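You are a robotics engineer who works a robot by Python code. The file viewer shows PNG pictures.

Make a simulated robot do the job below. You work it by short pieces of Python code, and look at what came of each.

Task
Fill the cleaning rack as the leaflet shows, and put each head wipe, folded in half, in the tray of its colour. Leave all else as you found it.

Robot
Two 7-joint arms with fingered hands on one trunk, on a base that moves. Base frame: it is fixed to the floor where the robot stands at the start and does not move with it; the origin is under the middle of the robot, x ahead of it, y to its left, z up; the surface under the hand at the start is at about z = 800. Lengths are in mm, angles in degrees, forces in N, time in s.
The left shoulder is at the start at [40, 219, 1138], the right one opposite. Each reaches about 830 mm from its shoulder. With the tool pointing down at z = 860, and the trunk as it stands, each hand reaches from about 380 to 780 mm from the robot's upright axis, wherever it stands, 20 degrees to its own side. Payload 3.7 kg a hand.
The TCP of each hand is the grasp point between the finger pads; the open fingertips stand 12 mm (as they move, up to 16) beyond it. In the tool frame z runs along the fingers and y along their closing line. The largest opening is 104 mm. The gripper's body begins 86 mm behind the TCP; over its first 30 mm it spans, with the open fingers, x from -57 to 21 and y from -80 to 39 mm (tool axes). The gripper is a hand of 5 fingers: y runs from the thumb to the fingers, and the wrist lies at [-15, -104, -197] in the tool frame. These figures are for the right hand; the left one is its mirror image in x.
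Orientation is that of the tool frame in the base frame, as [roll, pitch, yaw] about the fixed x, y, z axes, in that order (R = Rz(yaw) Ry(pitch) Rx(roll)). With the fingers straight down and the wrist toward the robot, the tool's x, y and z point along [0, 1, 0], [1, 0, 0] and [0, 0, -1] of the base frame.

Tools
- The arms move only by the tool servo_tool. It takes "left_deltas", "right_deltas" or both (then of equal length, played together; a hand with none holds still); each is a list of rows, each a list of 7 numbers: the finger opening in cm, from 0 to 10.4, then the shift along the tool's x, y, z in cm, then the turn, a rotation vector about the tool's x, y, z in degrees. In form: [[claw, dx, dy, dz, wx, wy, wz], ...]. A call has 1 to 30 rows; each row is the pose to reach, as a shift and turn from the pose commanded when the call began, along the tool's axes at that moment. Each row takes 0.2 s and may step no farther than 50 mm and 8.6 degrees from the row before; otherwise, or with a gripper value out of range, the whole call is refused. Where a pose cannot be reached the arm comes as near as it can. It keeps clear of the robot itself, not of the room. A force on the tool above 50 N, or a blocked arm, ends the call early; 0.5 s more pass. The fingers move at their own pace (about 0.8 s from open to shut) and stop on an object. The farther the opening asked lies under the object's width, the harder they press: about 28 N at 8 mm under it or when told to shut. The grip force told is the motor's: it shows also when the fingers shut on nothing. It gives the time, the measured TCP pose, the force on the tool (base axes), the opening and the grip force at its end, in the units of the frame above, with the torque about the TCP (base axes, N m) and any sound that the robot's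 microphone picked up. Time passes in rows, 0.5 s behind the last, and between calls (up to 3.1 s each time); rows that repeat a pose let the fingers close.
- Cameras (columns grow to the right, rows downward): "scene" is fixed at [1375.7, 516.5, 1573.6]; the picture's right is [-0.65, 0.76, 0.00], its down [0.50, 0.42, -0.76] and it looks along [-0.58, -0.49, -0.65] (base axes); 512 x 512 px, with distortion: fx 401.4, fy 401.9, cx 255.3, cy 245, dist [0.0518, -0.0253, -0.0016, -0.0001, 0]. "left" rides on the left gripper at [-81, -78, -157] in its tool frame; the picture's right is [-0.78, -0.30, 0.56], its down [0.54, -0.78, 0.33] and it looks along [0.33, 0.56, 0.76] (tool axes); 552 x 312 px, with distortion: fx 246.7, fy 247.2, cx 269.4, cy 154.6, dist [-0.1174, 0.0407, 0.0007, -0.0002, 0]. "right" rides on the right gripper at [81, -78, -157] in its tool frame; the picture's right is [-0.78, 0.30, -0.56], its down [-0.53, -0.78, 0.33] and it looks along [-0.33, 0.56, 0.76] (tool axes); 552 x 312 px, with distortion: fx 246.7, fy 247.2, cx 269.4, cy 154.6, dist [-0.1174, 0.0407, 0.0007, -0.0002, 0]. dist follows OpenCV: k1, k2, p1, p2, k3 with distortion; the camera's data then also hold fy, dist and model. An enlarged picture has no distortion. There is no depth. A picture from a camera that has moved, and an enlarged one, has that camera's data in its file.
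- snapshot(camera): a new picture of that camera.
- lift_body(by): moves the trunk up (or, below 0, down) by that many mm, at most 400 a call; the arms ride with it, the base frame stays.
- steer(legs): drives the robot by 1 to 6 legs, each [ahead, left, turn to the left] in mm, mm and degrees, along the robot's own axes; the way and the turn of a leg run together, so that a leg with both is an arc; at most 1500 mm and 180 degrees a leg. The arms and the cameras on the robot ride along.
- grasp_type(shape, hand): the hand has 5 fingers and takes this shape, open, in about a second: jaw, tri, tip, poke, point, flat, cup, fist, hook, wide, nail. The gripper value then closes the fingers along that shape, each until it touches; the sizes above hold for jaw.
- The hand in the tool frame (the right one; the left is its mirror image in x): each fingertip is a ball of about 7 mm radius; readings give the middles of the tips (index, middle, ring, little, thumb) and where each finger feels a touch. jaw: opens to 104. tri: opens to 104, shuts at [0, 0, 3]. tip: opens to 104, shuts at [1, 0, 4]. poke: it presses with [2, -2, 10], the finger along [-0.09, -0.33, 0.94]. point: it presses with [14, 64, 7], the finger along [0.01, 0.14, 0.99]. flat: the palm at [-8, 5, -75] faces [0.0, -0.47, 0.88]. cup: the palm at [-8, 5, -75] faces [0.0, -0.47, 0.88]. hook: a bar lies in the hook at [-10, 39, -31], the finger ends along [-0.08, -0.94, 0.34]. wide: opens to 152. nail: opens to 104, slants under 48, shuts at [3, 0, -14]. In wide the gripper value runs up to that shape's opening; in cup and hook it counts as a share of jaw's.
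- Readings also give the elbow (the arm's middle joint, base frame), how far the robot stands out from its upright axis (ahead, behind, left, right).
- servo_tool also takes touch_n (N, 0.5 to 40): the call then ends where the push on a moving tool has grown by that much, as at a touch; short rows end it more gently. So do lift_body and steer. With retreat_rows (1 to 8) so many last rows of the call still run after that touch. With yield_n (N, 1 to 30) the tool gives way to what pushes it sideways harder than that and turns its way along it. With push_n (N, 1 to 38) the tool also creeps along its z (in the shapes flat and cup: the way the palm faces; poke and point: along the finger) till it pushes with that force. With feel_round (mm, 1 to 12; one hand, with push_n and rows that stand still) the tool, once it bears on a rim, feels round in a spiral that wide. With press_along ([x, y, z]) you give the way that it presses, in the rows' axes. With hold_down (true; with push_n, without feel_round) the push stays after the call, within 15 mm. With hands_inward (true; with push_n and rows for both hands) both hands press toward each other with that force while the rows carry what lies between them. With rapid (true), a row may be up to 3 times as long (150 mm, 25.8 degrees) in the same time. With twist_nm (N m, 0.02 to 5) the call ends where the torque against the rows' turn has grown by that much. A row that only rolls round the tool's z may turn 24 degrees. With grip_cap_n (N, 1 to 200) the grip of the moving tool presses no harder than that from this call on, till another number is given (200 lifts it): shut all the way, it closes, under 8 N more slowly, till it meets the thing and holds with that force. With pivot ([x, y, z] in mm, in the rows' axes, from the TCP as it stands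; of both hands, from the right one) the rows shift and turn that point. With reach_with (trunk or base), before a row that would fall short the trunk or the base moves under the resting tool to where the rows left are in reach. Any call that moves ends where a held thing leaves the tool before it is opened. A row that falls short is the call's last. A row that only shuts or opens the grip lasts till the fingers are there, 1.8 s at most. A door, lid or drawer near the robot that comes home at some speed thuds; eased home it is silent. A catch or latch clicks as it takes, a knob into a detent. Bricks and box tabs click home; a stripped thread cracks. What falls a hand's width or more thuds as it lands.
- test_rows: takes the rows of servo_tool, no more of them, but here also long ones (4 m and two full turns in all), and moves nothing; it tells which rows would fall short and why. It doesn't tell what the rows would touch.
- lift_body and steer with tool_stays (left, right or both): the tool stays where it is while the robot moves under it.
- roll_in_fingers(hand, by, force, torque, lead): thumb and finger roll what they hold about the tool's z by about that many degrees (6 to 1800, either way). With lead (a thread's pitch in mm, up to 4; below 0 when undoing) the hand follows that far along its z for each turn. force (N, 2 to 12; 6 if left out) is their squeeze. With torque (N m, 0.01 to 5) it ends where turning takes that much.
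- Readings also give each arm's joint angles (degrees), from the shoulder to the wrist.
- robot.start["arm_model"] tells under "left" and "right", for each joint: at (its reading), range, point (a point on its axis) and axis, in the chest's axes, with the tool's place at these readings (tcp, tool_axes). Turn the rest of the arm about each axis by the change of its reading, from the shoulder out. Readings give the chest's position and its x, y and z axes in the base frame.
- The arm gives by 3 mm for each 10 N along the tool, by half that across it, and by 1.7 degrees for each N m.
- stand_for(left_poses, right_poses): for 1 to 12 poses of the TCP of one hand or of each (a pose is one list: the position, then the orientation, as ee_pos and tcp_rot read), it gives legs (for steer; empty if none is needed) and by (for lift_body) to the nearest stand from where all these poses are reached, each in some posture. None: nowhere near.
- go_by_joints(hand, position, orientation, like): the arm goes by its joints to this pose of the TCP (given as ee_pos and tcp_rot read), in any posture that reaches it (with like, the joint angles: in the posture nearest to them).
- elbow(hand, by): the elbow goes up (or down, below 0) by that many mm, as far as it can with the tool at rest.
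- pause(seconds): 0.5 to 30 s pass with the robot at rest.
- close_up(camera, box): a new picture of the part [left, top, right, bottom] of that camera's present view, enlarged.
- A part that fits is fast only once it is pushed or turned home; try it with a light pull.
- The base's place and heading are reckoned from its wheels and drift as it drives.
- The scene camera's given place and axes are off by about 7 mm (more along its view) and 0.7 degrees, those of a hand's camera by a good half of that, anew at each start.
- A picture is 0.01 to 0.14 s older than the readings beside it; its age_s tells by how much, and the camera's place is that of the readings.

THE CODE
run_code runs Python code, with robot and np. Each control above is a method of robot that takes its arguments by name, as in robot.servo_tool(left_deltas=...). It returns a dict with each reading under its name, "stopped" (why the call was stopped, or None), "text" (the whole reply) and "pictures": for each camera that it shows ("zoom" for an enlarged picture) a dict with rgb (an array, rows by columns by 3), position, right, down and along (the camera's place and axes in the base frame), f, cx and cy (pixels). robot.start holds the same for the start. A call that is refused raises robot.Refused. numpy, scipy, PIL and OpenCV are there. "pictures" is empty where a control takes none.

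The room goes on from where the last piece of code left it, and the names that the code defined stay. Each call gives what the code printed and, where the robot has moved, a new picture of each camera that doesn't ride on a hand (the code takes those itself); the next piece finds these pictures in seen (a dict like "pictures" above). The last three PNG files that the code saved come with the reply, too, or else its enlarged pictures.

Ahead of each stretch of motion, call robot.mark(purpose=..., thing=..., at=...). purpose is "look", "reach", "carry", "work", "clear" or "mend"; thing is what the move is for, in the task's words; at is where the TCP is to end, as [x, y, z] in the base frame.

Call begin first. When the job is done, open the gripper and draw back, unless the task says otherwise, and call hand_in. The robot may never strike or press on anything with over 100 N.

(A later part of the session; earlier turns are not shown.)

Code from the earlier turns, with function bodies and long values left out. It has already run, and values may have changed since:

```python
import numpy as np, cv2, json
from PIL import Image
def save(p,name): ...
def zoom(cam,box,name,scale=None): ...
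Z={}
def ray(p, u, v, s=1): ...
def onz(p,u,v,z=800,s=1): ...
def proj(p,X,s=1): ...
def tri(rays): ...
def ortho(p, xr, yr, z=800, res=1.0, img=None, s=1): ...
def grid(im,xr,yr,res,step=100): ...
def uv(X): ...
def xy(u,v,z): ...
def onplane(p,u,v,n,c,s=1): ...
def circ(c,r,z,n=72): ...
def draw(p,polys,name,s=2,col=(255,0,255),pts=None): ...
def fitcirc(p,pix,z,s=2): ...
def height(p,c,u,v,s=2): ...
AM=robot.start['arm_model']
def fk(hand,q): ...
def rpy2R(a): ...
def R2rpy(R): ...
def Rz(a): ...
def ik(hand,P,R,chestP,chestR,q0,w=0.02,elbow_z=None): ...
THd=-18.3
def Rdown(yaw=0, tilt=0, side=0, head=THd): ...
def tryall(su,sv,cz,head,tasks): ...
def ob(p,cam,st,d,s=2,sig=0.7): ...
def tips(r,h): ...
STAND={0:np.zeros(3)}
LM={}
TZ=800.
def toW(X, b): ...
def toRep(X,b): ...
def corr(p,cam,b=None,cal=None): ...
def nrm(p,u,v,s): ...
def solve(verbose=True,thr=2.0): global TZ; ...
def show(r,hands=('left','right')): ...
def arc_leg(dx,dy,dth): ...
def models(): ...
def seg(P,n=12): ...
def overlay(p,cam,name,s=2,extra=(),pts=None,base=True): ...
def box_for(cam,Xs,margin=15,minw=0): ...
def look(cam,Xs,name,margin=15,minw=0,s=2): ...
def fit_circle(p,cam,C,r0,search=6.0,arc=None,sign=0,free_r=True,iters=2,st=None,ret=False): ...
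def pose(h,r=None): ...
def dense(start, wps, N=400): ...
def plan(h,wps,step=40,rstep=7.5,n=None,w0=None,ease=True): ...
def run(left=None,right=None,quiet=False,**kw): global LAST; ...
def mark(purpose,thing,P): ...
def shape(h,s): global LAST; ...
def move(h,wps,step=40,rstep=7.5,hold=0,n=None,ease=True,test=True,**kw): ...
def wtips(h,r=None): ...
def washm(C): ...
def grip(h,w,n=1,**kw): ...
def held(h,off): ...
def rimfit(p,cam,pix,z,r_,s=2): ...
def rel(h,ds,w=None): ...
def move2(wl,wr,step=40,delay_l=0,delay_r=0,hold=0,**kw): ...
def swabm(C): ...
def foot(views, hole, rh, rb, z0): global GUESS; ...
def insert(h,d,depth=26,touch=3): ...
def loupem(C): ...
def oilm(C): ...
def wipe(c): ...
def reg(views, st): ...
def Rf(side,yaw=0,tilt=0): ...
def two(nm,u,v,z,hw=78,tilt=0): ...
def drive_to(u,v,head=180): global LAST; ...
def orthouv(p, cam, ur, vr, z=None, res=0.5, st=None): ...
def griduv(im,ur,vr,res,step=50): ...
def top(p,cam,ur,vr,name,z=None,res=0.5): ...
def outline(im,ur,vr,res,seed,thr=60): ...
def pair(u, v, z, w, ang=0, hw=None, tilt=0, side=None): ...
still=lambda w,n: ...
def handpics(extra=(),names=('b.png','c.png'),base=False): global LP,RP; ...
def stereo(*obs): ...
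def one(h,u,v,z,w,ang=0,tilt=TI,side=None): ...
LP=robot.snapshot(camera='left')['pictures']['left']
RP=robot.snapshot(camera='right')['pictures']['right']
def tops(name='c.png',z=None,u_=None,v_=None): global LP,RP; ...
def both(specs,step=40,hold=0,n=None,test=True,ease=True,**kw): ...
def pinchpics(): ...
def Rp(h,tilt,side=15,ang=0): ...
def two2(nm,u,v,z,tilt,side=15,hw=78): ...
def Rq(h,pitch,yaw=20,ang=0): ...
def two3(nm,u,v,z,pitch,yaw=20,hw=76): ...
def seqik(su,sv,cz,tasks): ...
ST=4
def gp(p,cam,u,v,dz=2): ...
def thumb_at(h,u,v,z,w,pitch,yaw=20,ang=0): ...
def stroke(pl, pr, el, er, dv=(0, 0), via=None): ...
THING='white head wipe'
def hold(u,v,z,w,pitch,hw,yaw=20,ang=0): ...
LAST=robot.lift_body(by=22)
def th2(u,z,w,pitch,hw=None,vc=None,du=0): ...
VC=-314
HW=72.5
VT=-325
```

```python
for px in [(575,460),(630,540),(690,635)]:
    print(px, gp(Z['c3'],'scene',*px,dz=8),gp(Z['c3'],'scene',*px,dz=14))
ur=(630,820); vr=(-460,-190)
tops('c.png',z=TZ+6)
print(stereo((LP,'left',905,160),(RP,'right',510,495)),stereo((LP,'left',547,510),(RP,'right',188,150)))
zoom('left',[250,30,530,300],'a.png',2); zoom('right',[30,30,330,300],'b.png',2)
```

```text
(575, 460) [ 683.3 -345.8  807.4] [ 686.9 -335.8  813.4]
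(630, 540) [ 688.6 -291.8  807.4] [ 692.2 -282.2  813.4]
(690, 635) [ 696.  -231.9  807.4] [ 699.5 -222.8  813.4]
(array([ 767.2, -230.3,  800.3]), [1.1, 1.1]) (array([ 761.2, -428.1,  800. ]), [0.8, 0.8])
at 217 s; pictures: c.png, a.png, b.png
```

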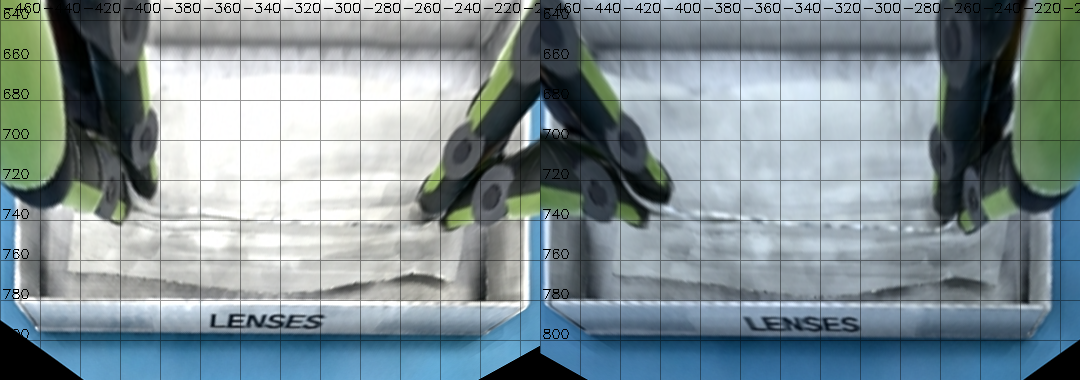

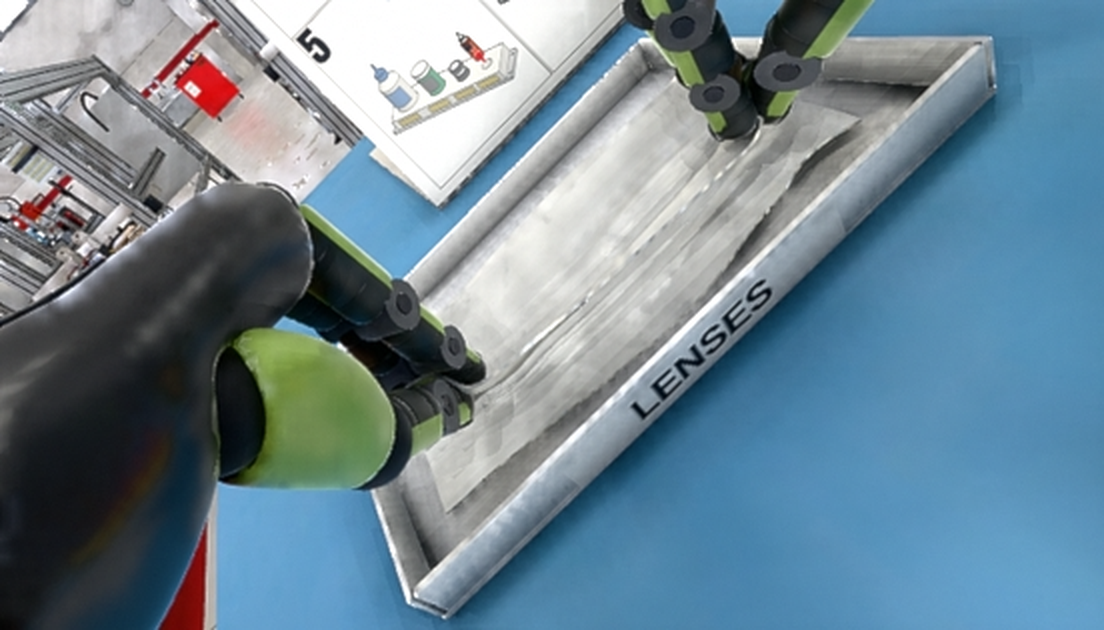

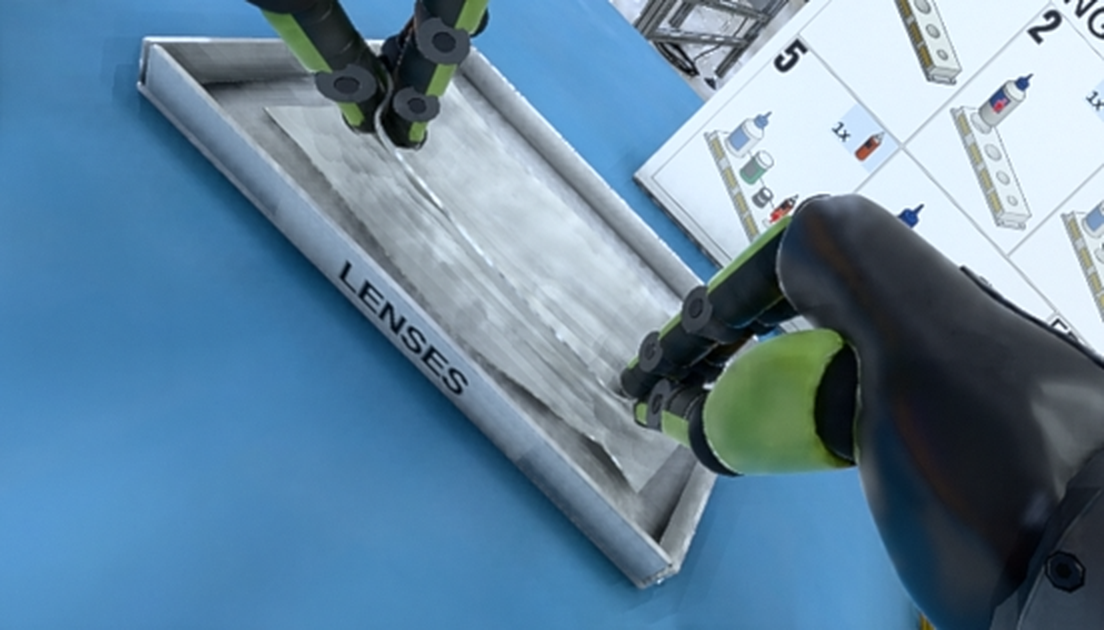

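```python
mark('clear',THING,xy(840,VT+HW,900))
both([hold(753,VT,833,24,20,HW)],n=2,ease=False,hold=1)
both([hold(770,VT,852,30,20,HW),hold(800,VT,880,30,20,HW),hold(840,VT,900,24,20,HW)],step=22)
Z['c4']=look('scene',[xy(640,-450,800),xy(800,-450,800),xy(800,-200,800),xy(640,-200,800)],'a.png',margin=10)
handpics()
```

```text
t 218.0 stopped None
left uv [ 774.1 -420.9  832.2] rot [160.2, 0.0, -128.2] F [-0.4, -0.8, 0.5] w 26.0 g 0.0 elb [1150.7 -674.5 1043. ] q [67.9, 24.7, -83.1, 67.9, 32.6, -31.9, 48.5]
right uv [ 773.5 -275.9  832.8] rot [159.8, -0.3, -87.9] F [0.1, 1.0, 0.3] w 25.5 g 0.1 elb [1140.5  -19.2 1049.2] q [70.0, 23.2, -87.0, 67.0, 31.9, -30.7, 52.6]
  > left joints allow a turn about the tool's z of: [10.0, -100.0]
  > right joints allow a turn about the tool's z of: [90.0, -10.0]
  world left [ 753.1 -397.3  832.2] err [ 0.1  0.2 -0.8] tips [ 736.  -382.3  835.1] [ 770.2 -404.4  822.6]
  world right [ 753.4 -252.2  832.8] err [ 0.4  0.3 -0.2] tips [ 737.5 -267.4  835.6] [ 771.1 -246.4  822.7]
t 219.9 stopped None
left uv [ 861.8 -421.   898.9] rot [159.8, 0.1, -127.6] F [-0.5, 0.1, 0.0] w 22.0 g 0.1 elb [1177.3 -738.  1055.5] q [68.0, 37.0, -79.3, 99.1, 26.5, -50.5, 58.4]
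right uv [ 861.4 -274.6  901.3] rot [159.9, 0.4, -87.9] F [-0.4, 0.1, 0.7] w 24.8 g 0.0 elb [1170.5   48.9 1069.6] q [71.8, 35.4, -83.9, 98.1, 27.0, -49.9, 60.9]
  > left joints allow a turn about the tool's z of: [30.0, -160.0]
  > right joints allow a turn about the tool's z of: [170.0, -30.0]
  world left [ 840.7 -397.9  898.9] err [ 0.7 -0.4 -1.1] tips [ 827.9 -384.6  901.7] [ 851.6 -400.9  892.2]
  world right [ 841.2 -251.5  901.3] err [1.2 1.  1.3] tips [ 826.1 -266.7  903.8] [ 857.4 -245.2  891.6]
at 220 s; pictures: scene, a.png, b.png, c.png
```

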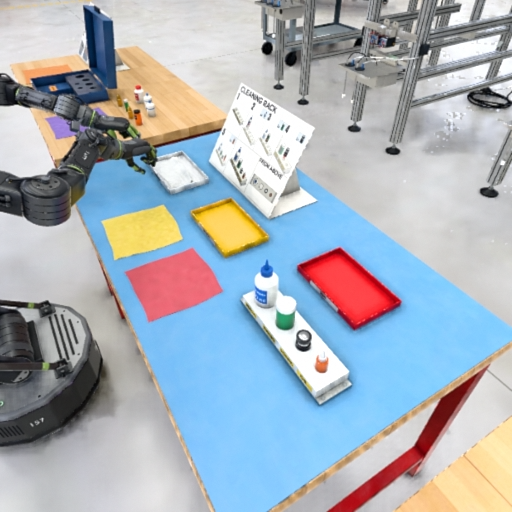

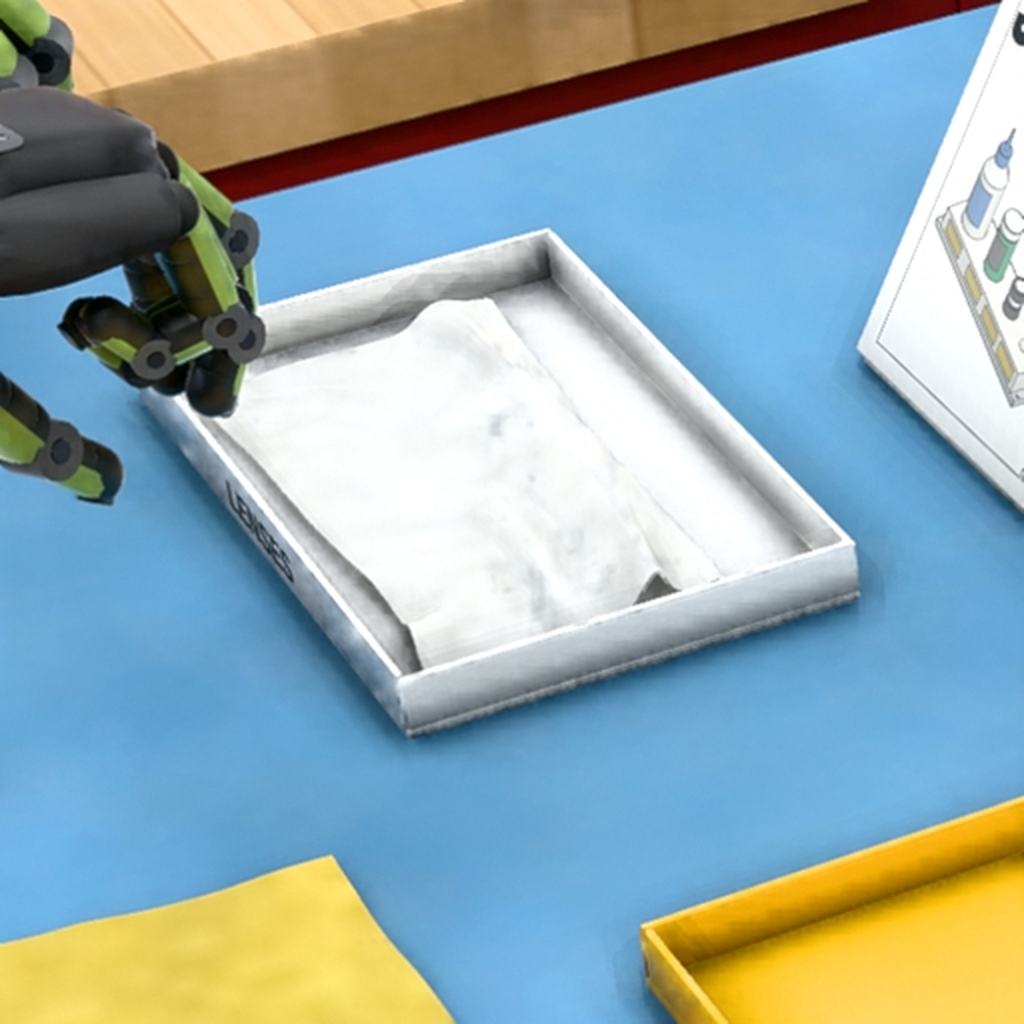

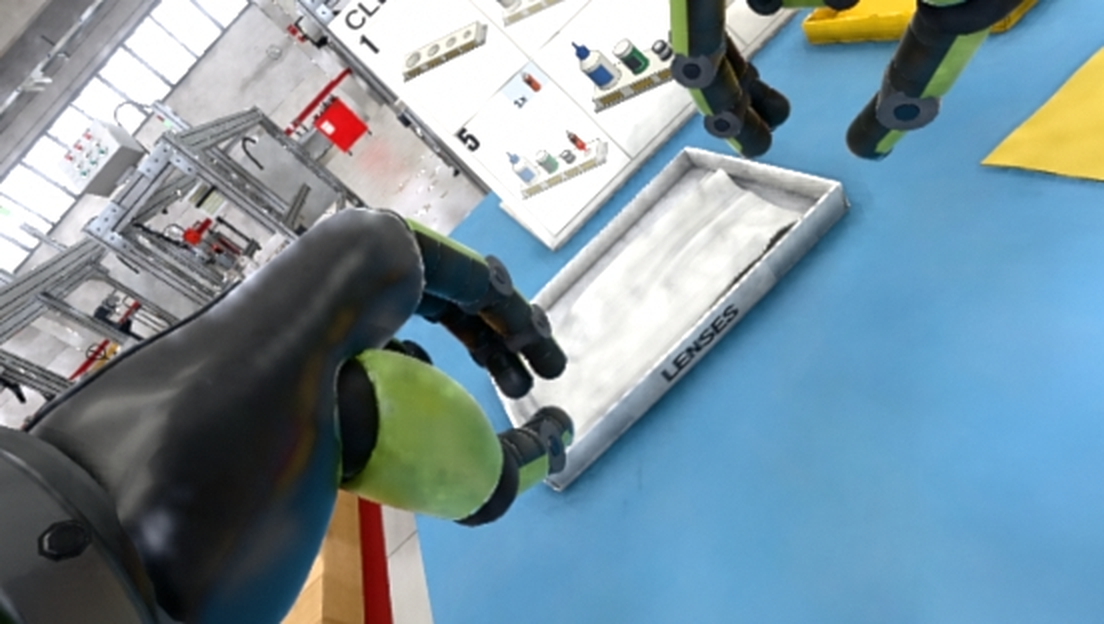

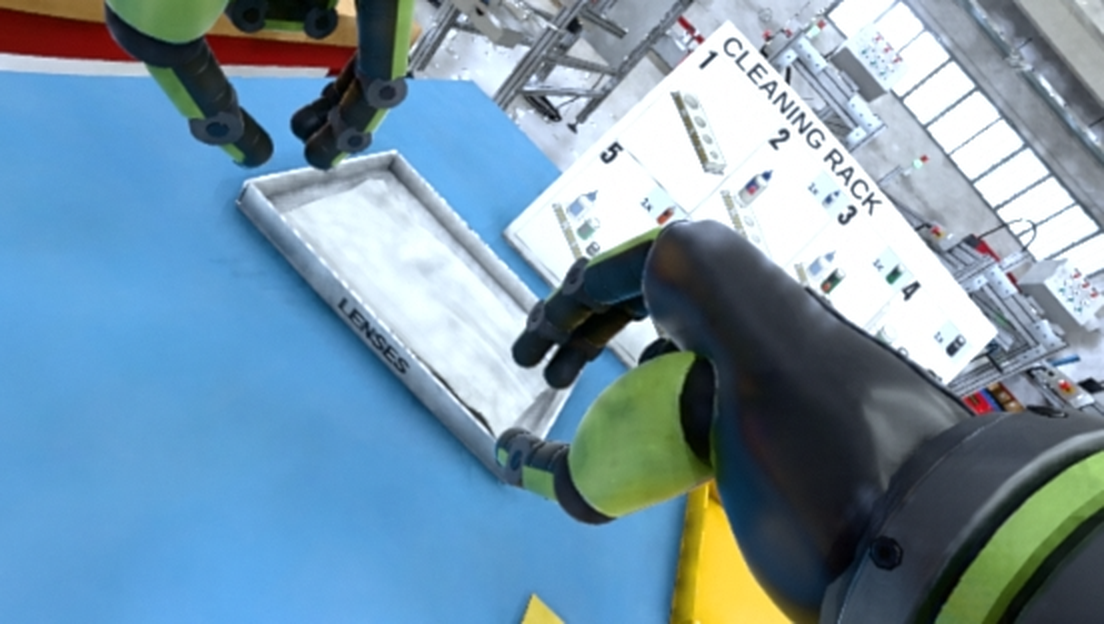

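```python
def enh(p,name,lo=150,hi=255,s=2):
    im=np.asarray(p['rgb']).astype(float); im=np.clip((im-lo)/(hi-lo),0,1)**1.5*255
    Image.fromarray(im.astype(np.uint8)).resize((im.shape[1]*s,im.shape[0]*s),Image.LANCZOS).save(name)
p1=zoom('right',[115,65,295,225],'a.png',2); enh(p1,'a.png',120,255)
p2=zoom('left',[255,65,430,240],'b.png',2); enh(p2,'b.png',120,255)
ur=(630,820); vr=(-460,-190)
im=orthouv(Z['c4'],'scene',ur,vr,TZ+8,0.25)
im=(np.clip((im.astype(float)-130)/125,0,1)**1.5*255).astype(np.uint8)
Image.fromarray(griduv(im,ur,vr,0.25,20)).save('c.png')
for px in [(490,298),(700,580),(412,625),(240,450),(250,372),(422,665)]: print(px,gp(Z['c4'],'scene',*px,dz=8))
```

```text
(490, 298) [ 676.6 -430.1  807.4]
(700, 580) [ 691.3 -234.9  807.4]
(412, 625) [ 774.9 -257.3  807.4]
(240, 450) [ 782.1 -380.8  807.4]
(250, 372) [ 761.7 -425.6  807.4]
(422, 665) [ 780.8 -235.4  807.4]
at 220 s; pictures: a.png, b.png, c.png
```

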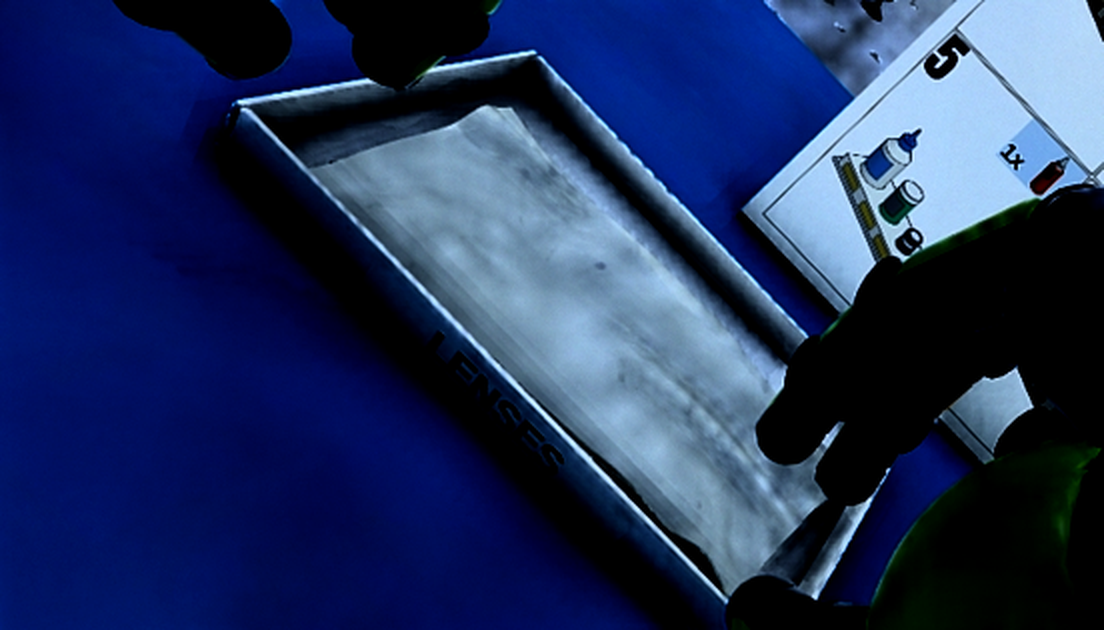

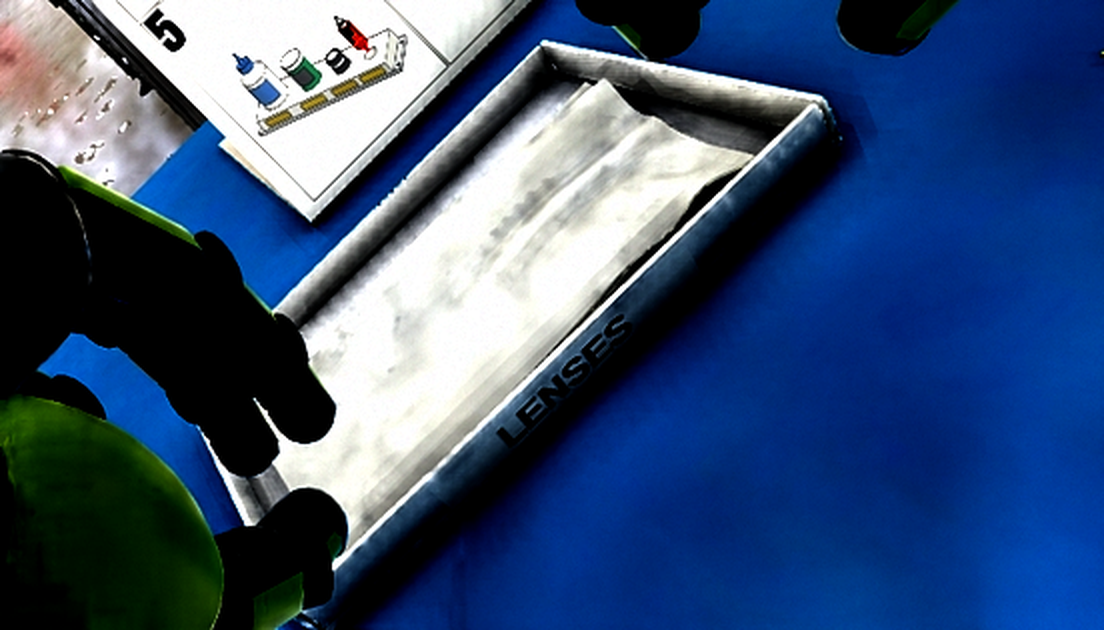

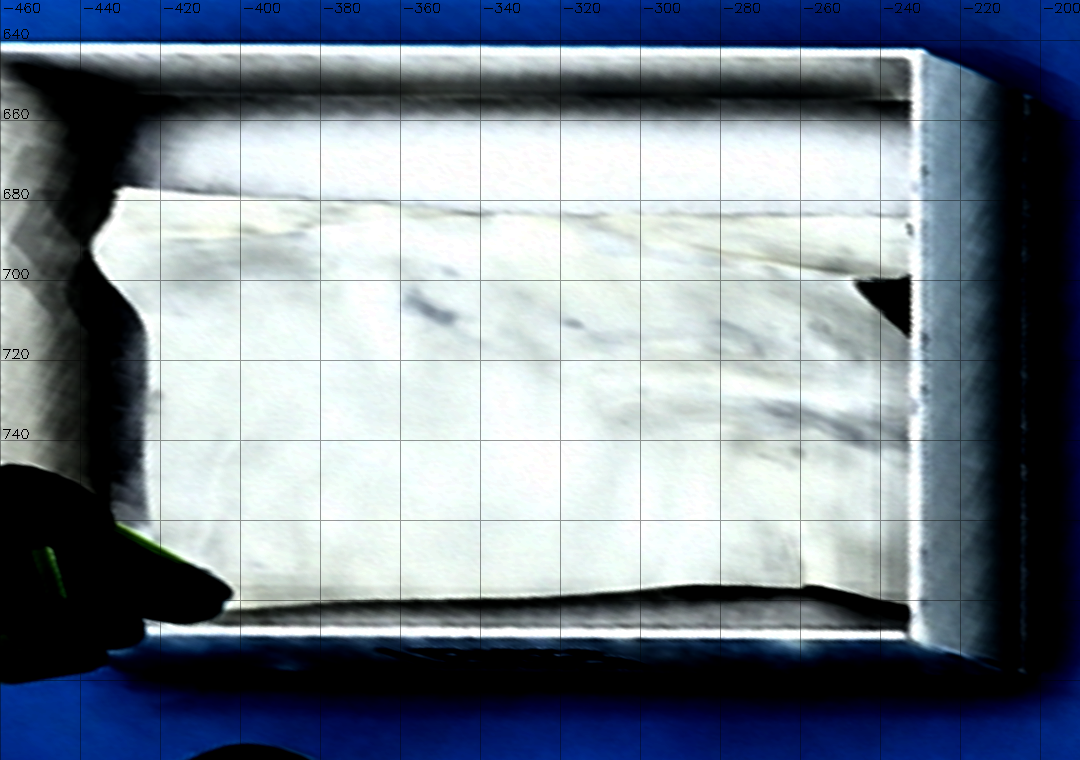

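```python
print({k:uv(v) for k,v in LM.items()})
print(LAST['text'])
```

```text
{'rFR': array([1043.4,   72.3,  800.6]), 'rNR': array([845.2,  76.6, 801.1]), 'rNL': array([849.2, 272.7, 800.8]), 'rFL': array([1046.4,  267.9,  800.8]), 'yFR': array([1034.4, -184.4,  801. ]), 'yNR': array([ 836.2, -167.5,  800.9]), 'yNL': array([855. ,  29. , 801.9]), 'yFL': array([1051.8,   10.4,  800.8]), 'wFR': array([1041.1, -426.4,  800.9]), 'wNR': array([ 843.3, -426.7,  801.3]), 'wNL': array([ 843.3, -229.4,  801.4]), 'wFL': array([1042. , -230.5,  801.4]), 'ytFL': array([786.7, 164.2, 819.4]), 'ytNL': array([642.3, 163.8, 820.6]), 'ytFR': array([786. , -66.8, 818.7]), 'rtFR': array([642.3, 308.4, 819.1]), 'swab': array([681.7, 241.2, 890.8]), 'leaf': array([588.7,  79.8, 803.2]), 'kFR': array([828.1, 337.3, 832.6]), 'ytNR': array([639.6, -67.6, 818.4]), 'rtNR': array([499.4, 312.1, 819.6]), 'rtNL': array([502.2, 542.5, 819.7]), 'rtFL': array([647.2, 537.9, 819.2]), 'oiltip': array([437. , 291.2, 881.8]), 'kNR': array([744.5, 338.3, 833.4]), 'kNL': array([746.8, 628.5, 833.4]), 'kFL': array([831.2, 628.5, 834.1]), 'h1': array([786.8, 377.6, 832.9]), 'h2': array([787.5, 457.7, 832.8]), 'h3': array([787.8, 528.4, 833.3]), 'h4': array([788.1, 591.6, 833.3]), 'washtip': array([ 720.1, -141.9,  955. ]), 'wtFR': array([ 793.5, -441.4,  819.9]), 'wtNR': array([ 649. , -441.3,  819.6]), 'wtNL': array([ 650.2, -211.7,  819.5]), 'wtFL': array([ 794.7, -212.9,  819.3]), 'loupe': array([377.3, 569.3, 855.4]), 'washcap': array([ 720. , -142. ,  926.9])}
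time_s: 219.9
left_ee_pos: [686.0, -670.3, 898.9]
left_tcp_rot: [159.8, 0.1, -127.6]
left_contact_force: [-0.5, 0.1, 0.0]
left_wrist_torque: [-0.01, -0.01, -0.02]
left_width: 22.0
left_grip_force: 0.1
left_shape: tri
left_fingertips: [[-8.2, 16.5, 3.1], [8.8, 16.9, 3.2], [25.2, -6.5, -56.9], [36.5, -7.9, -63.1], [-0.8, -12.9, 2.4]]
left_joint angles: [68.0, 37.0, -79.3, 99.1, 26.5, -50.5, 58.4]
left_elbow: [886.0, -1070.3, 1055.5]
right_ee_pos: [731.6, -531.2, 901.3]
right_tcp_rot: [159.9, 0.4, -87.9]
right_contact_force: [-0.4, 0.1, 0.7]
right_wrist_torque: [-0.01, 0.01, -0.01]
right_width: 24.8
right_grip_force: 0.0
right_shape: tri
right_fingertips: [[9.1, 19.1, 4.3], [-9.4, 19.4, 4.0], [-25.2, -6.9, -55.1], [-36.6, -7.6, -61.7], [-0.3, -19.6, 3.2]]
right_joint angles: [71.8, 35.4, -83.9, 98.1, 27.0, -49.9, 60.9]
right_elbow: [1126.7, -321.1, 1069.6]
left joints allow a turn about the tool's z of: [30.0, -160.0]
right joints allow a turn about the tool's z of: [170.0, -30.0]
trunk travel left (down, up): [-388.0, 83.0]
robot x, y, heading: [1285.5, -786.3, 161.7]
stands out: [652.0, 350.0, 464.0, 453.0]
chest position: [1281.0, -782.3, 1153.1]
chest axes: [[-0.9496, 0.3135, -0.0028], [-0.3135, -0.9496, -0.0001], [-0.0026, 0.0008, 1.0]]
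at 220 s; pictures: none, as the robot has not moved
```

```python
def chk(su,sv,cz,specs):
    cp=xy(su,sv,cz); cR=Rz(THd+180); q={h:np.array(LAST[h+'_joint angles'],float) for h in('left','right')}
    for nm,sp in specs:
        s=f'{nm:8s}'
        for h,(P,R,w) in zip(('left','right'),sp):
            q[h],e,er,pts=ik(h,P,R,cp,cR,q[h])
            rg=np.array(AM[h]['range']); m=np.minimum(q[h]-rg[:,0],rg[:,1]-q[h])
            s+=f' | {h[0]} e{e:.0f},{er:.0f} q{np.round(q[h]).astype(int)} m{m.min():.0f}@{m.argmin()} el{np.round(uv(pts[3])).astype(int)}'
        print(s)
print(AM['left']['range'],AM['right']['range'])
def ysp(vc,vt,A,de=2.5):
    return [('land',(thumb_at('left',997,vc-73,812,8,15),thumb_at('right',1010,vc+73,812,8,15))),
    ('drag',(thumb_at('left',1070,vc-73,812,8,15),thumb_at('right',1070,vc+73,812,8,15))),
    ('o1',th2(1100+de,822,20,28,75,vc)),('o2',th2(1117+de,797,30,42,75,vc)),('o3',th2(1110+de,763,50,50,75,vc)),('cl',th2(1094+de,800,0,50,75,vc)),
    ('l1',hold(1010,vc+20,915,0,46,73)),('l2',hold(915,(vc+vt)/2,1003,0,38,73)),('l3',hold(A+13,vt,1016,0,35,73)),('B',hold(A-94,vt,893,0,30,73)),('C',hold(A-29,vt,833,0,20,73))]
for su,sv in [(1443,-83),(1443,-20),(1430,-20)]:
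    print('stand',su,sv); chk(su,sv,1151,ysp(-83,48.5,762))
```

```text
[[-66.0, 170.0], [-23.0, 147.0], [-147.0, 147.0], [2.0, 144.0], [-164.0, 164.0], [-115.0, 115.0], [-172.0, 172.0]] [[-66.0, 170.0], [-23.0, 147.0], [-147.0, 147.0], [2.0, 144.0], [-164.0, 164.0], [-115.0, 115.0], [-172.0, 172.0]]
stand 1443 -83
land     | l e0,0 q[ 53  42 -84 120   9 -63  71] m24@3 el[1205 -500 1005] | r e0,0 q[ 56  43 -88 123   8 -65  75] m21@3 el[1201  337 1015]
drag     | l e0,0 q[ 47  45 -86 133   0 -73  75] m11@3 el[1228 -511  990] | r e0,0 q[ 51  45 -91 133   0 -73  78] m11@3 el[1219  345 1001]
o1       | l e0,0 q[ 38  48 -91 139 -26 -73  82] m5@3 el[1267 -526  973] | r e0,0 q[ 42  48 -95 139 -26 -74  84] m5@3 el[1255  359  983]
o2       | l e0,0 q[ 29  49 -98 131 -58 -70  96] m13@3 el[1297 -527  955] | r e0,0 q[  34   48 -103  131  -57  -73   98] m13@3 el[1284  359  961]
o3       | l e0,0 q[  28   46 -100  120  -72  -71  107] m24@3 el[1299 -516  942] | r e0,0 q[  31   45 -105  120  -70  -73  109] m24@3 el[1286  348  947]
cl       | l e0,0 q[  29   48 -100  124  -70  -70  106] m20@3 el[1300 -525  951] | r e0,0 q[  33   47 -104  124  -69  -73  107] m20@3 el[1286  357  957]
l1       | l e0,0 q[ 49  46 -91 134 -34 -69  89] m10@3 el[1227 -515  998] | r e0,0 q[ 53  55 -95 136 -36 -65  96] m8@3 el[1246  383 1031]
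l2       | l e0,0 q[ 71  34 -81 121   5 -68  76] m23@3 el[1145 -463 1066] | r e0,0 q[ 79  60 -90 127   7 -48  82] m17@3 el[1232  401 1120]
l3       | l e0,0 q[ 79  14 -80  81  17 -50  67] m37@1 el[1098 -362 1095] | r e0,0 q[  95   51 -104   91   29  -21   69] m43@2 el[1192  371 1166]
B        | l e3,0 q[ 74 -15 -69   8  47 -12  17] m6@3 el[1113 -201 1078] | r e0,0 q[  86   23 -122   41   31    6   81] m25@2 el[1108  245 1122]
C        | l e0,0 q[ 65  -3 -69  40  26 -33  39] m20@1 el[1116 -269 1024] | r e0,0 q[  89   29 -128   59   32   -3   81] m19@2 el[1121  276 1134]
stand 1443 -20
land     | l e0,0 q[ 52  54 -83 123  11 -54  69] m21@3 el[1242 -483 1030] | r e0,0 q[ 57  31 -89 118   7 -72  76] m26@3 el[1168  344  998]
drag     | l e0,0 q[ 46  58 -85 135   1 -61  74] m9@3 el[1273 -499 1025] | r e0,0 q[ 53  31 -92 128   1 -81  79] m16@3 el[1181  346  980]
o1       | l e0,0 q[ 34  63 -87 141 -29 -60  86] m3@3 el[1315 -514 1020] | r e0,0 q[ 46  33 -99 134 -24 -84  84] m10@3 el[1207  356  959]
o2       | l e0,0 q[ 24  62 -92 133 -64 -61 105] m11@3 el[1338 -510 1000] | r e0,0 q[  40   33 -109  127  -51  -84   94] m17@3 el[1234  358  936]
o3       | l e0,0 q[ 22  58 -94 121 -78 -64 117] m23@3 el[1336 -496  978] | r e0,0 q[  38   32 -112  116  -63  -83  104] m28@3 el[1239  350  927]
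cl       | l e0,0 q[ 23  60 -93 125 -77 -63 115] m19@3 el[1337 -504  990] | r e0,0 q[  39   33 -111  120  -62  -83  102] m24@3 el[1237  358  934]
l1       | l e0,0 q[ 46  60 -87 136 -37 -58  95] m8@3 el[1277 -503 1030] | r e0,0 q[  58   40 -100  132  -33  -76   93] m12@3 el[1190  388 1014]
l2       | l e0,0 q[ 72  47 -82 125   6 -60  78] m19@3 el[1183 -456 1085] | r e0,0 q[ 80  48 -91 126   6 -58  84] m18@3 el[1181  421 1113]
l3       | l e0,0 q[ 81  25 -83  87  20 -46  68] m48@1 el[1113 -355 1108] | r e0,0 q[ 90  44 -97  93  25 -30  71] m50@2 el[1165  407 1152]
B        | l e0,0 q[ 77   2 -93  32  43 -14  47] m25@1 el[1096 -231 1079] | r e0,0 q[  85   19 -117   43   33   -2   76] m30@2 el[1101  284 1118]
C        | l e0,0 q[ 73  10 -93  51  36 -28  55] m33@1 el[1103 -274 1061] | r e0,0 q[  87   24 -122   60   35  -11   77] m25@2 el[1110  313 1124]
stand 1430 -20
land     | l e0,0 q[ 51  55 -83 125   9 -55  70] m19@3 el[1235 -487 1030] | r e0,0 q[ 56  31 -90 120   6 -74  77] m24@3 el[1158  345  994]
drag     | l e0,0 q[ 44  59 -85 138  -1 -63  75] m6@3 el[1265 -501 1024] | r e0,0 q[ 52  31 -93 130  -1 -83  80] m14@3 el[1171  345  976]
o1       | l e0,0 q[ 33  64 -88 142 -31 -61  87] m2@3 el[1306 -515 1020] | r e0,0 q[  45   33 -101  135  -25  -87   84] m9@3 el[1197  353  955]
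o2       | l e0,0 q[ 23  62 -94 134 -66 -63 105] m10@3 el[1328 -511 1000] | r e0,0 q[  39   33 -111  128  -53  -86   94] m16@3 el[1223  355  933]
o3       | l e0,0 q[ 22  58 -95 122 -80 -66 116] m22@3 el[1326 -497  979] | r e0,0 q[  37   31 -113  117  -64  -85  104] m27@3 el[1228  348  924]
cl       | l e0,0 q[ 22  61 -95 126 -78 -65 115] m18@3 el[1328 -506  991] | r e0,0 q[  39   33 -113  121  -63  -85  102] m23@3 el[1225  356  932]
l1       | l e0,0 q[ 45  60 -88 138 -39 -60  95] m6@3 el[1269 -505 1029] | r e0,0 q[  58   40 -102  134  -34  -78   93] m10@3 el[1178  387 1012]
l2       | l e0,0 q[ 72  47 -82 128   6 -62  78] m16@3 el[1173 -458 1082] | r e0,0 q[ 80  49 -91 128   5 -60  85] m16@3 el[1171  424 1112]
l3       | l e0,0 q[ 80  26 -83  91  19 -48  68] m49@1 el[1103 -361 1104] | r e0,0 q[ 90  46 -96  96  24 -32  72] m48@3 el[1158  414 1150]
B        | l e0,0 q[ 76   6 -91  41  31 -19  56] m29@1 el[1084 -254 1075] | r e0,0 q[  84   23 -110   50   31   -6   71] m37@2 el[1095  305 1112]
C        | l e0,0 q[ 73  12 -93  57  32 -30  59] m35@1 el[1092 -287 1059] | r e0,0 q[  84   28 -115   65   34  -15   72] m32@2 el[1106  331 1114]
at 220 s; pictures: none, as the robot has not moved
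```

```python
THING='yellow head wipe'
mark('reach',THING,xy(845,36,900))
drive_to(1448,-35)
STAND[5]=STAND[ST].copy(); ST=5
handpics(base=True)
Z['y0']=look('scene',[xy(820,-200,800),xy(1100,-200,800),xy(1100,40,800),xy(820,40,800)],'a.png',margin=8)
```

```text
leg [-5.106182783534877, -286.16944113833415, 0.0]
t 222.4 stopped None
left uv [ 868.8 -125.1  900.8] rot [159.8, 0.0, -127.9] F [-0.2, -0.5, 0.1] w 24.8 g 0.1 elb [1182.9 -442.6 1054.8] q [68.1, 37.0, -79.3, 99.3, 26.6, -50.7, 58.4]
right uv [867.4  20.2 901.7] rot [160.0, 0.3, -88.0] F [-0.4, 0.1, -0.2] w 24.2 g 0.1 elb [1176.1  339.4 1070.7] q [71.8, 35.4, -83.9, 98.0, 27.2, -49.7, 60.8]
chest [1450.2  -28.3 1151.7] [1381.6, -511.1, 161.5]
at 222 s; pictures: scene, b.png, c.png, a.png
```

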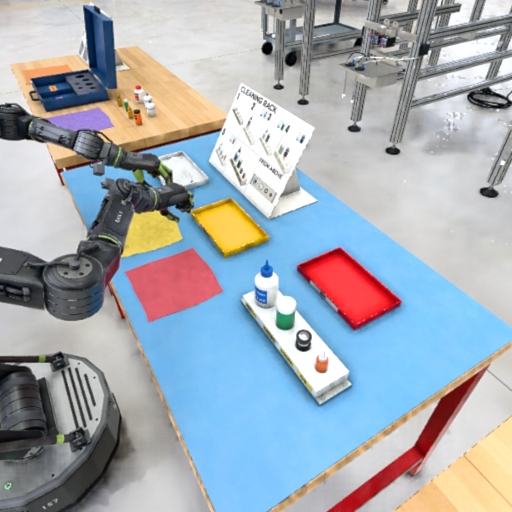

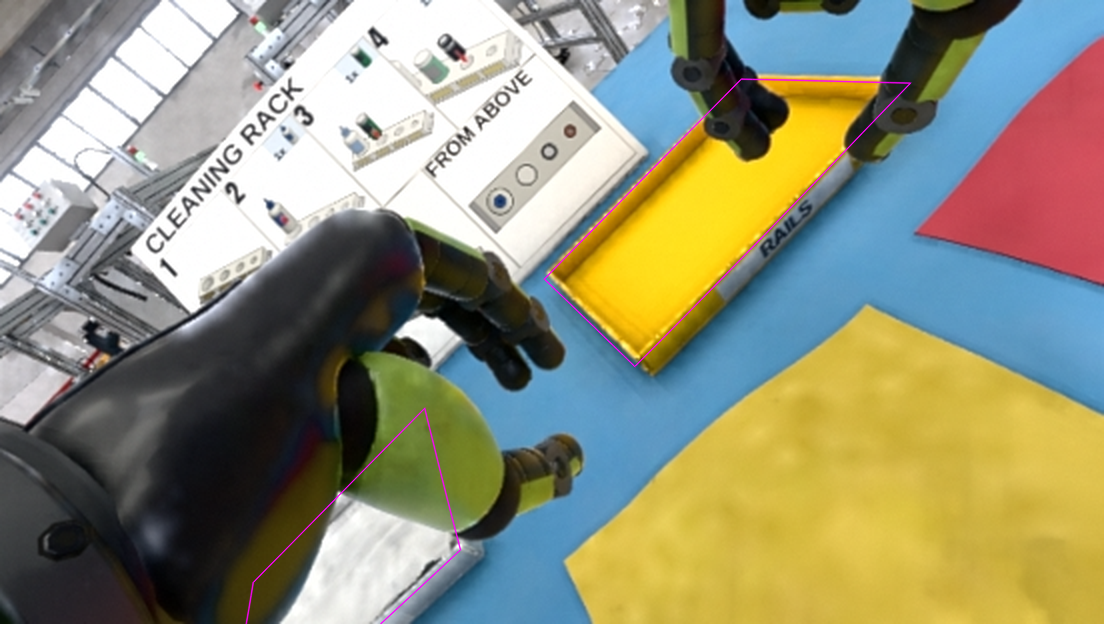

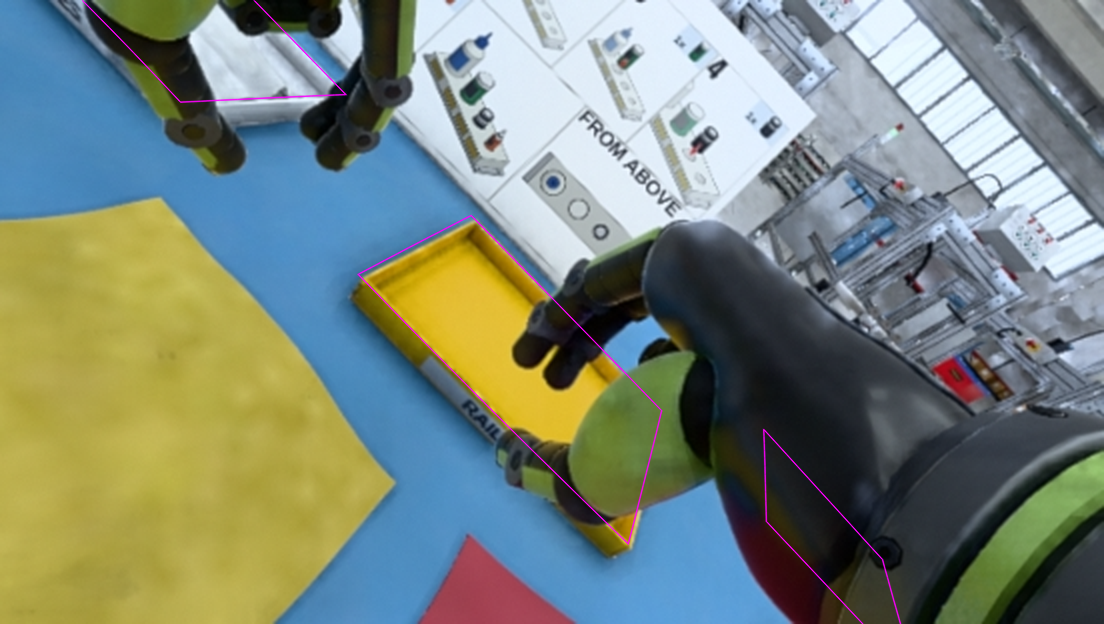

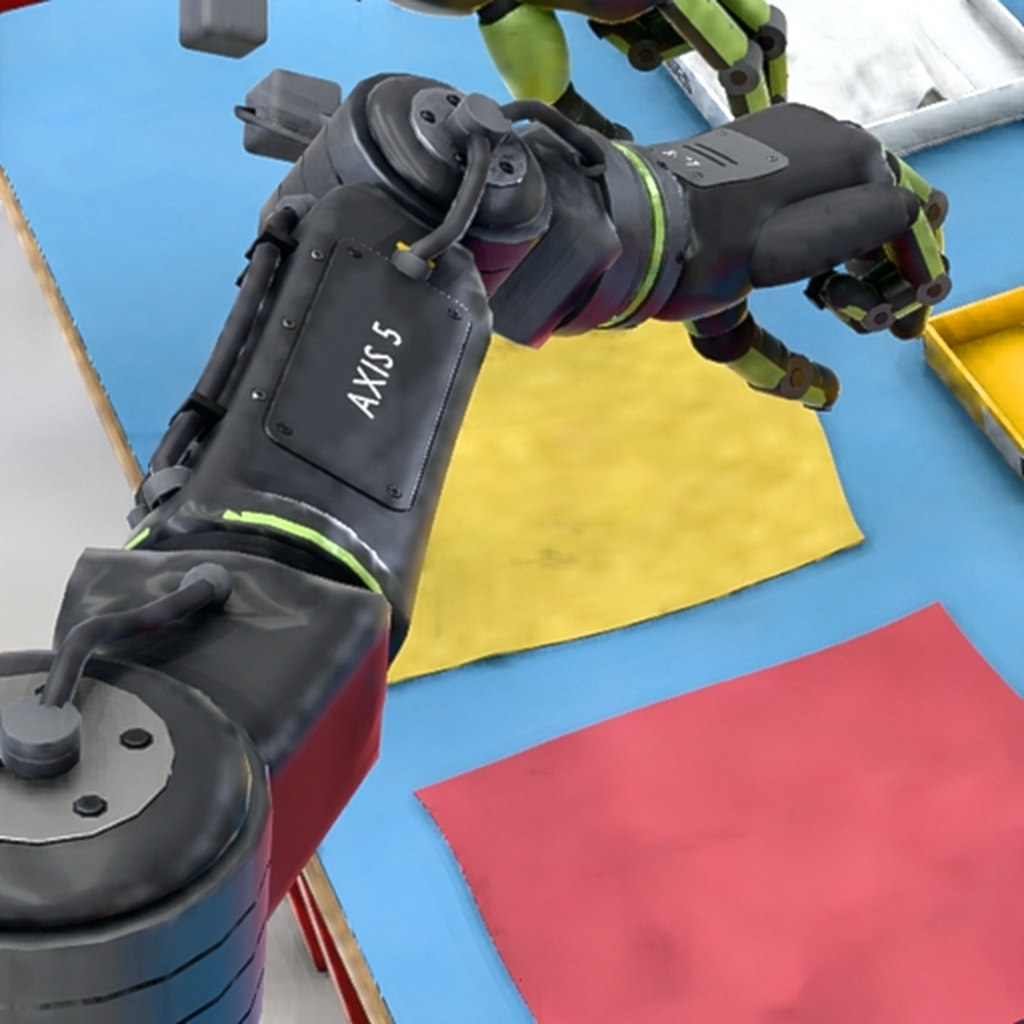

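```python
reg([(LP,'left',{'ytFR':(641,364),'ytNR':(549,274),'yNL':(867,305),'yNR':(565,561),'rNR':(916,233)}),
     (RP,'right',{'ytFR':(361,278),'ytNR':(472,219),'yNR':(161,198),'yNL':(395,484),'rNR':(468,534),'ytFL':(628,547)})],5)
print(stereo((LP,'left',867,305),(RP,'right',395,484)),stereo((LP,'left',565,561),(RP,'right',161,198)),stereo((LP,'left',916,233),(RP,'right',468,534)))
print(uv(toW(LAST['chest position'],STAND[ST])))
pl=(997,-156); pr=(1010,-11)
both([(thumb_at('left',*pl,850,16,15),thumb_at('right',*pr,850,16,15)),(thumb_at('left',*pl,815,8,15),thumb_at('right',*pr,815,8,15))],step=36,test='only')
print([uv(x) for x in wtips('left')])
```

```text
stand 5 [-10.68  25.28  -0.16] res [1.96 1.97 1.84 0.32 0.78 0.35 1.72 1.1  0.29 1.22 1.87]
(array([854.1,  29.3, 802.3]), [0.8, 0.8]) (array([ 833.7, -168.8,  797.5]), [0.2, 0.2]) (array([846.2,  75. , 802.8]), [0.5, 0.5])
[1450.1  -29.2 1151.7]
8 every row is in reach
left fingertips at the last pose, as now bent (base frame): [[892.0, -461.0, 820.0], [880.0, -475.0, 820.0], [902.0, -513.0, 871.0], [898.0, -523.0, 877.0], [916.0, -491.0, 811.0]]
right fingertips at the last pose, as now bent (base frame): [[937.0, -363.0, 820.0], [937.0, -345.0, 820.0], [977.0, -327.0, 871.0], [979.0, -315.0, 876.0], [975.0, -352.0, 811.0]]
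[array([834.5, -90.1, 903.5]), array([ 828.8, -107.5,  904.1]), array([ 865.9, -136.4,  949.8]), array([ 864. , -148.4,  956.3]), array([ 866.2, -110.6,  891.2])]
at 222 s; pictures: scene
```

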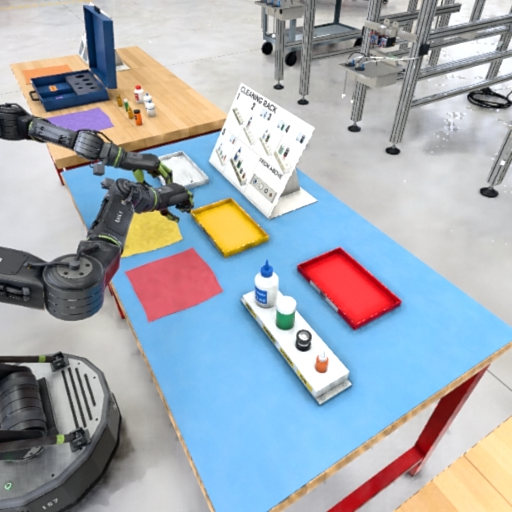

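```python
stroke(pl,pr,1074,1074,dv=(-4,4))
ur=(960,1140); vr=(-220,50)
handpics()
Z['y1']=look('scene',[xy(860,-200,800),xy(1130,-200,780),xy(1130,40,780),xy(860,40,800)],'a.png',margin=8)
```

```text
t 225.1 stopped None
left uv [1006.2 -173.5  820.4] rot [164.9, -0.1, -128.1] F [1.2, -0.2, -0.1] w 8.7 g 0.1 elb [1259.6 -505.7 1030.4] q [53.1, 52.2, -82.2, 122.2, 11.7, -55.6, 68.5]
right uv [1019.   -35.6  820.7] rot [164.8, 0.0, -88.1] F [0.1, 0.3, -0.7] w 6.6 g 0.1 elb [1196.2  322.1 1004.4] q [58.4, 31.9, -90.0, 117.8, 7.9, -70.0, 76.7]
  > left joints allow a turn about the tool's z of: [50.0, -70.0]
  > right joints allow a turn about the tool's z of: [60.0, -70.0]
  world left [ 987.  -153.8  820.4] err [-0.7 -1.2 -0.3] tips [ 978.8 -141.9  819.9] [ 997.7 -157.1  813.9]
  world right [1000.2  -16.   820.7] err [-0.5 -1.6 -0. ] tips [991.7 -28.  819.9] [1010.2  -12.2  814.6]
[ 997.7 -157.1  813.9] [1010.2  -12.2  814.6]
t 227.6 stopped None
left uv [1074.6 -174.   812.7] rot [164.2, -0.3, -128.0] F [-6.6, 2.9, 11.2] w 10.1 g 0.1 elb [1294.5 -519.  1015.7] q [43.5, 56.3, -82.4, 133.4, -0.4, -61.5, 73.5]
right uv [1075.7  -31.5  812.2] rot [164.0, 0.0, -88.3] F [-6.7, 0.1, 11.2] w 8.2 g 0.1 elb [1214.8  331.6  980.6] q [51.9, 33.5, -91.7, 126.9, -0.9, -77.4, 79.1]
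  > left_touch: [-, -, -, -, [-3.9, -7.7, 9.8]]
  > right_touch: [-, -, -, -, [3.7, -9.7, 11.3]]
  > left joints allow a turn about the tool's z of: [60.0, -60.0]
  > right joints allow a turn about the tool's z of: [50.0, -80.0]
left thumb [1060.8 -156.1  809.8]
right thumb [1061.9  -10.1  809.2]
at 228 s; pictures: scene, b.png, c.png, a.png
```

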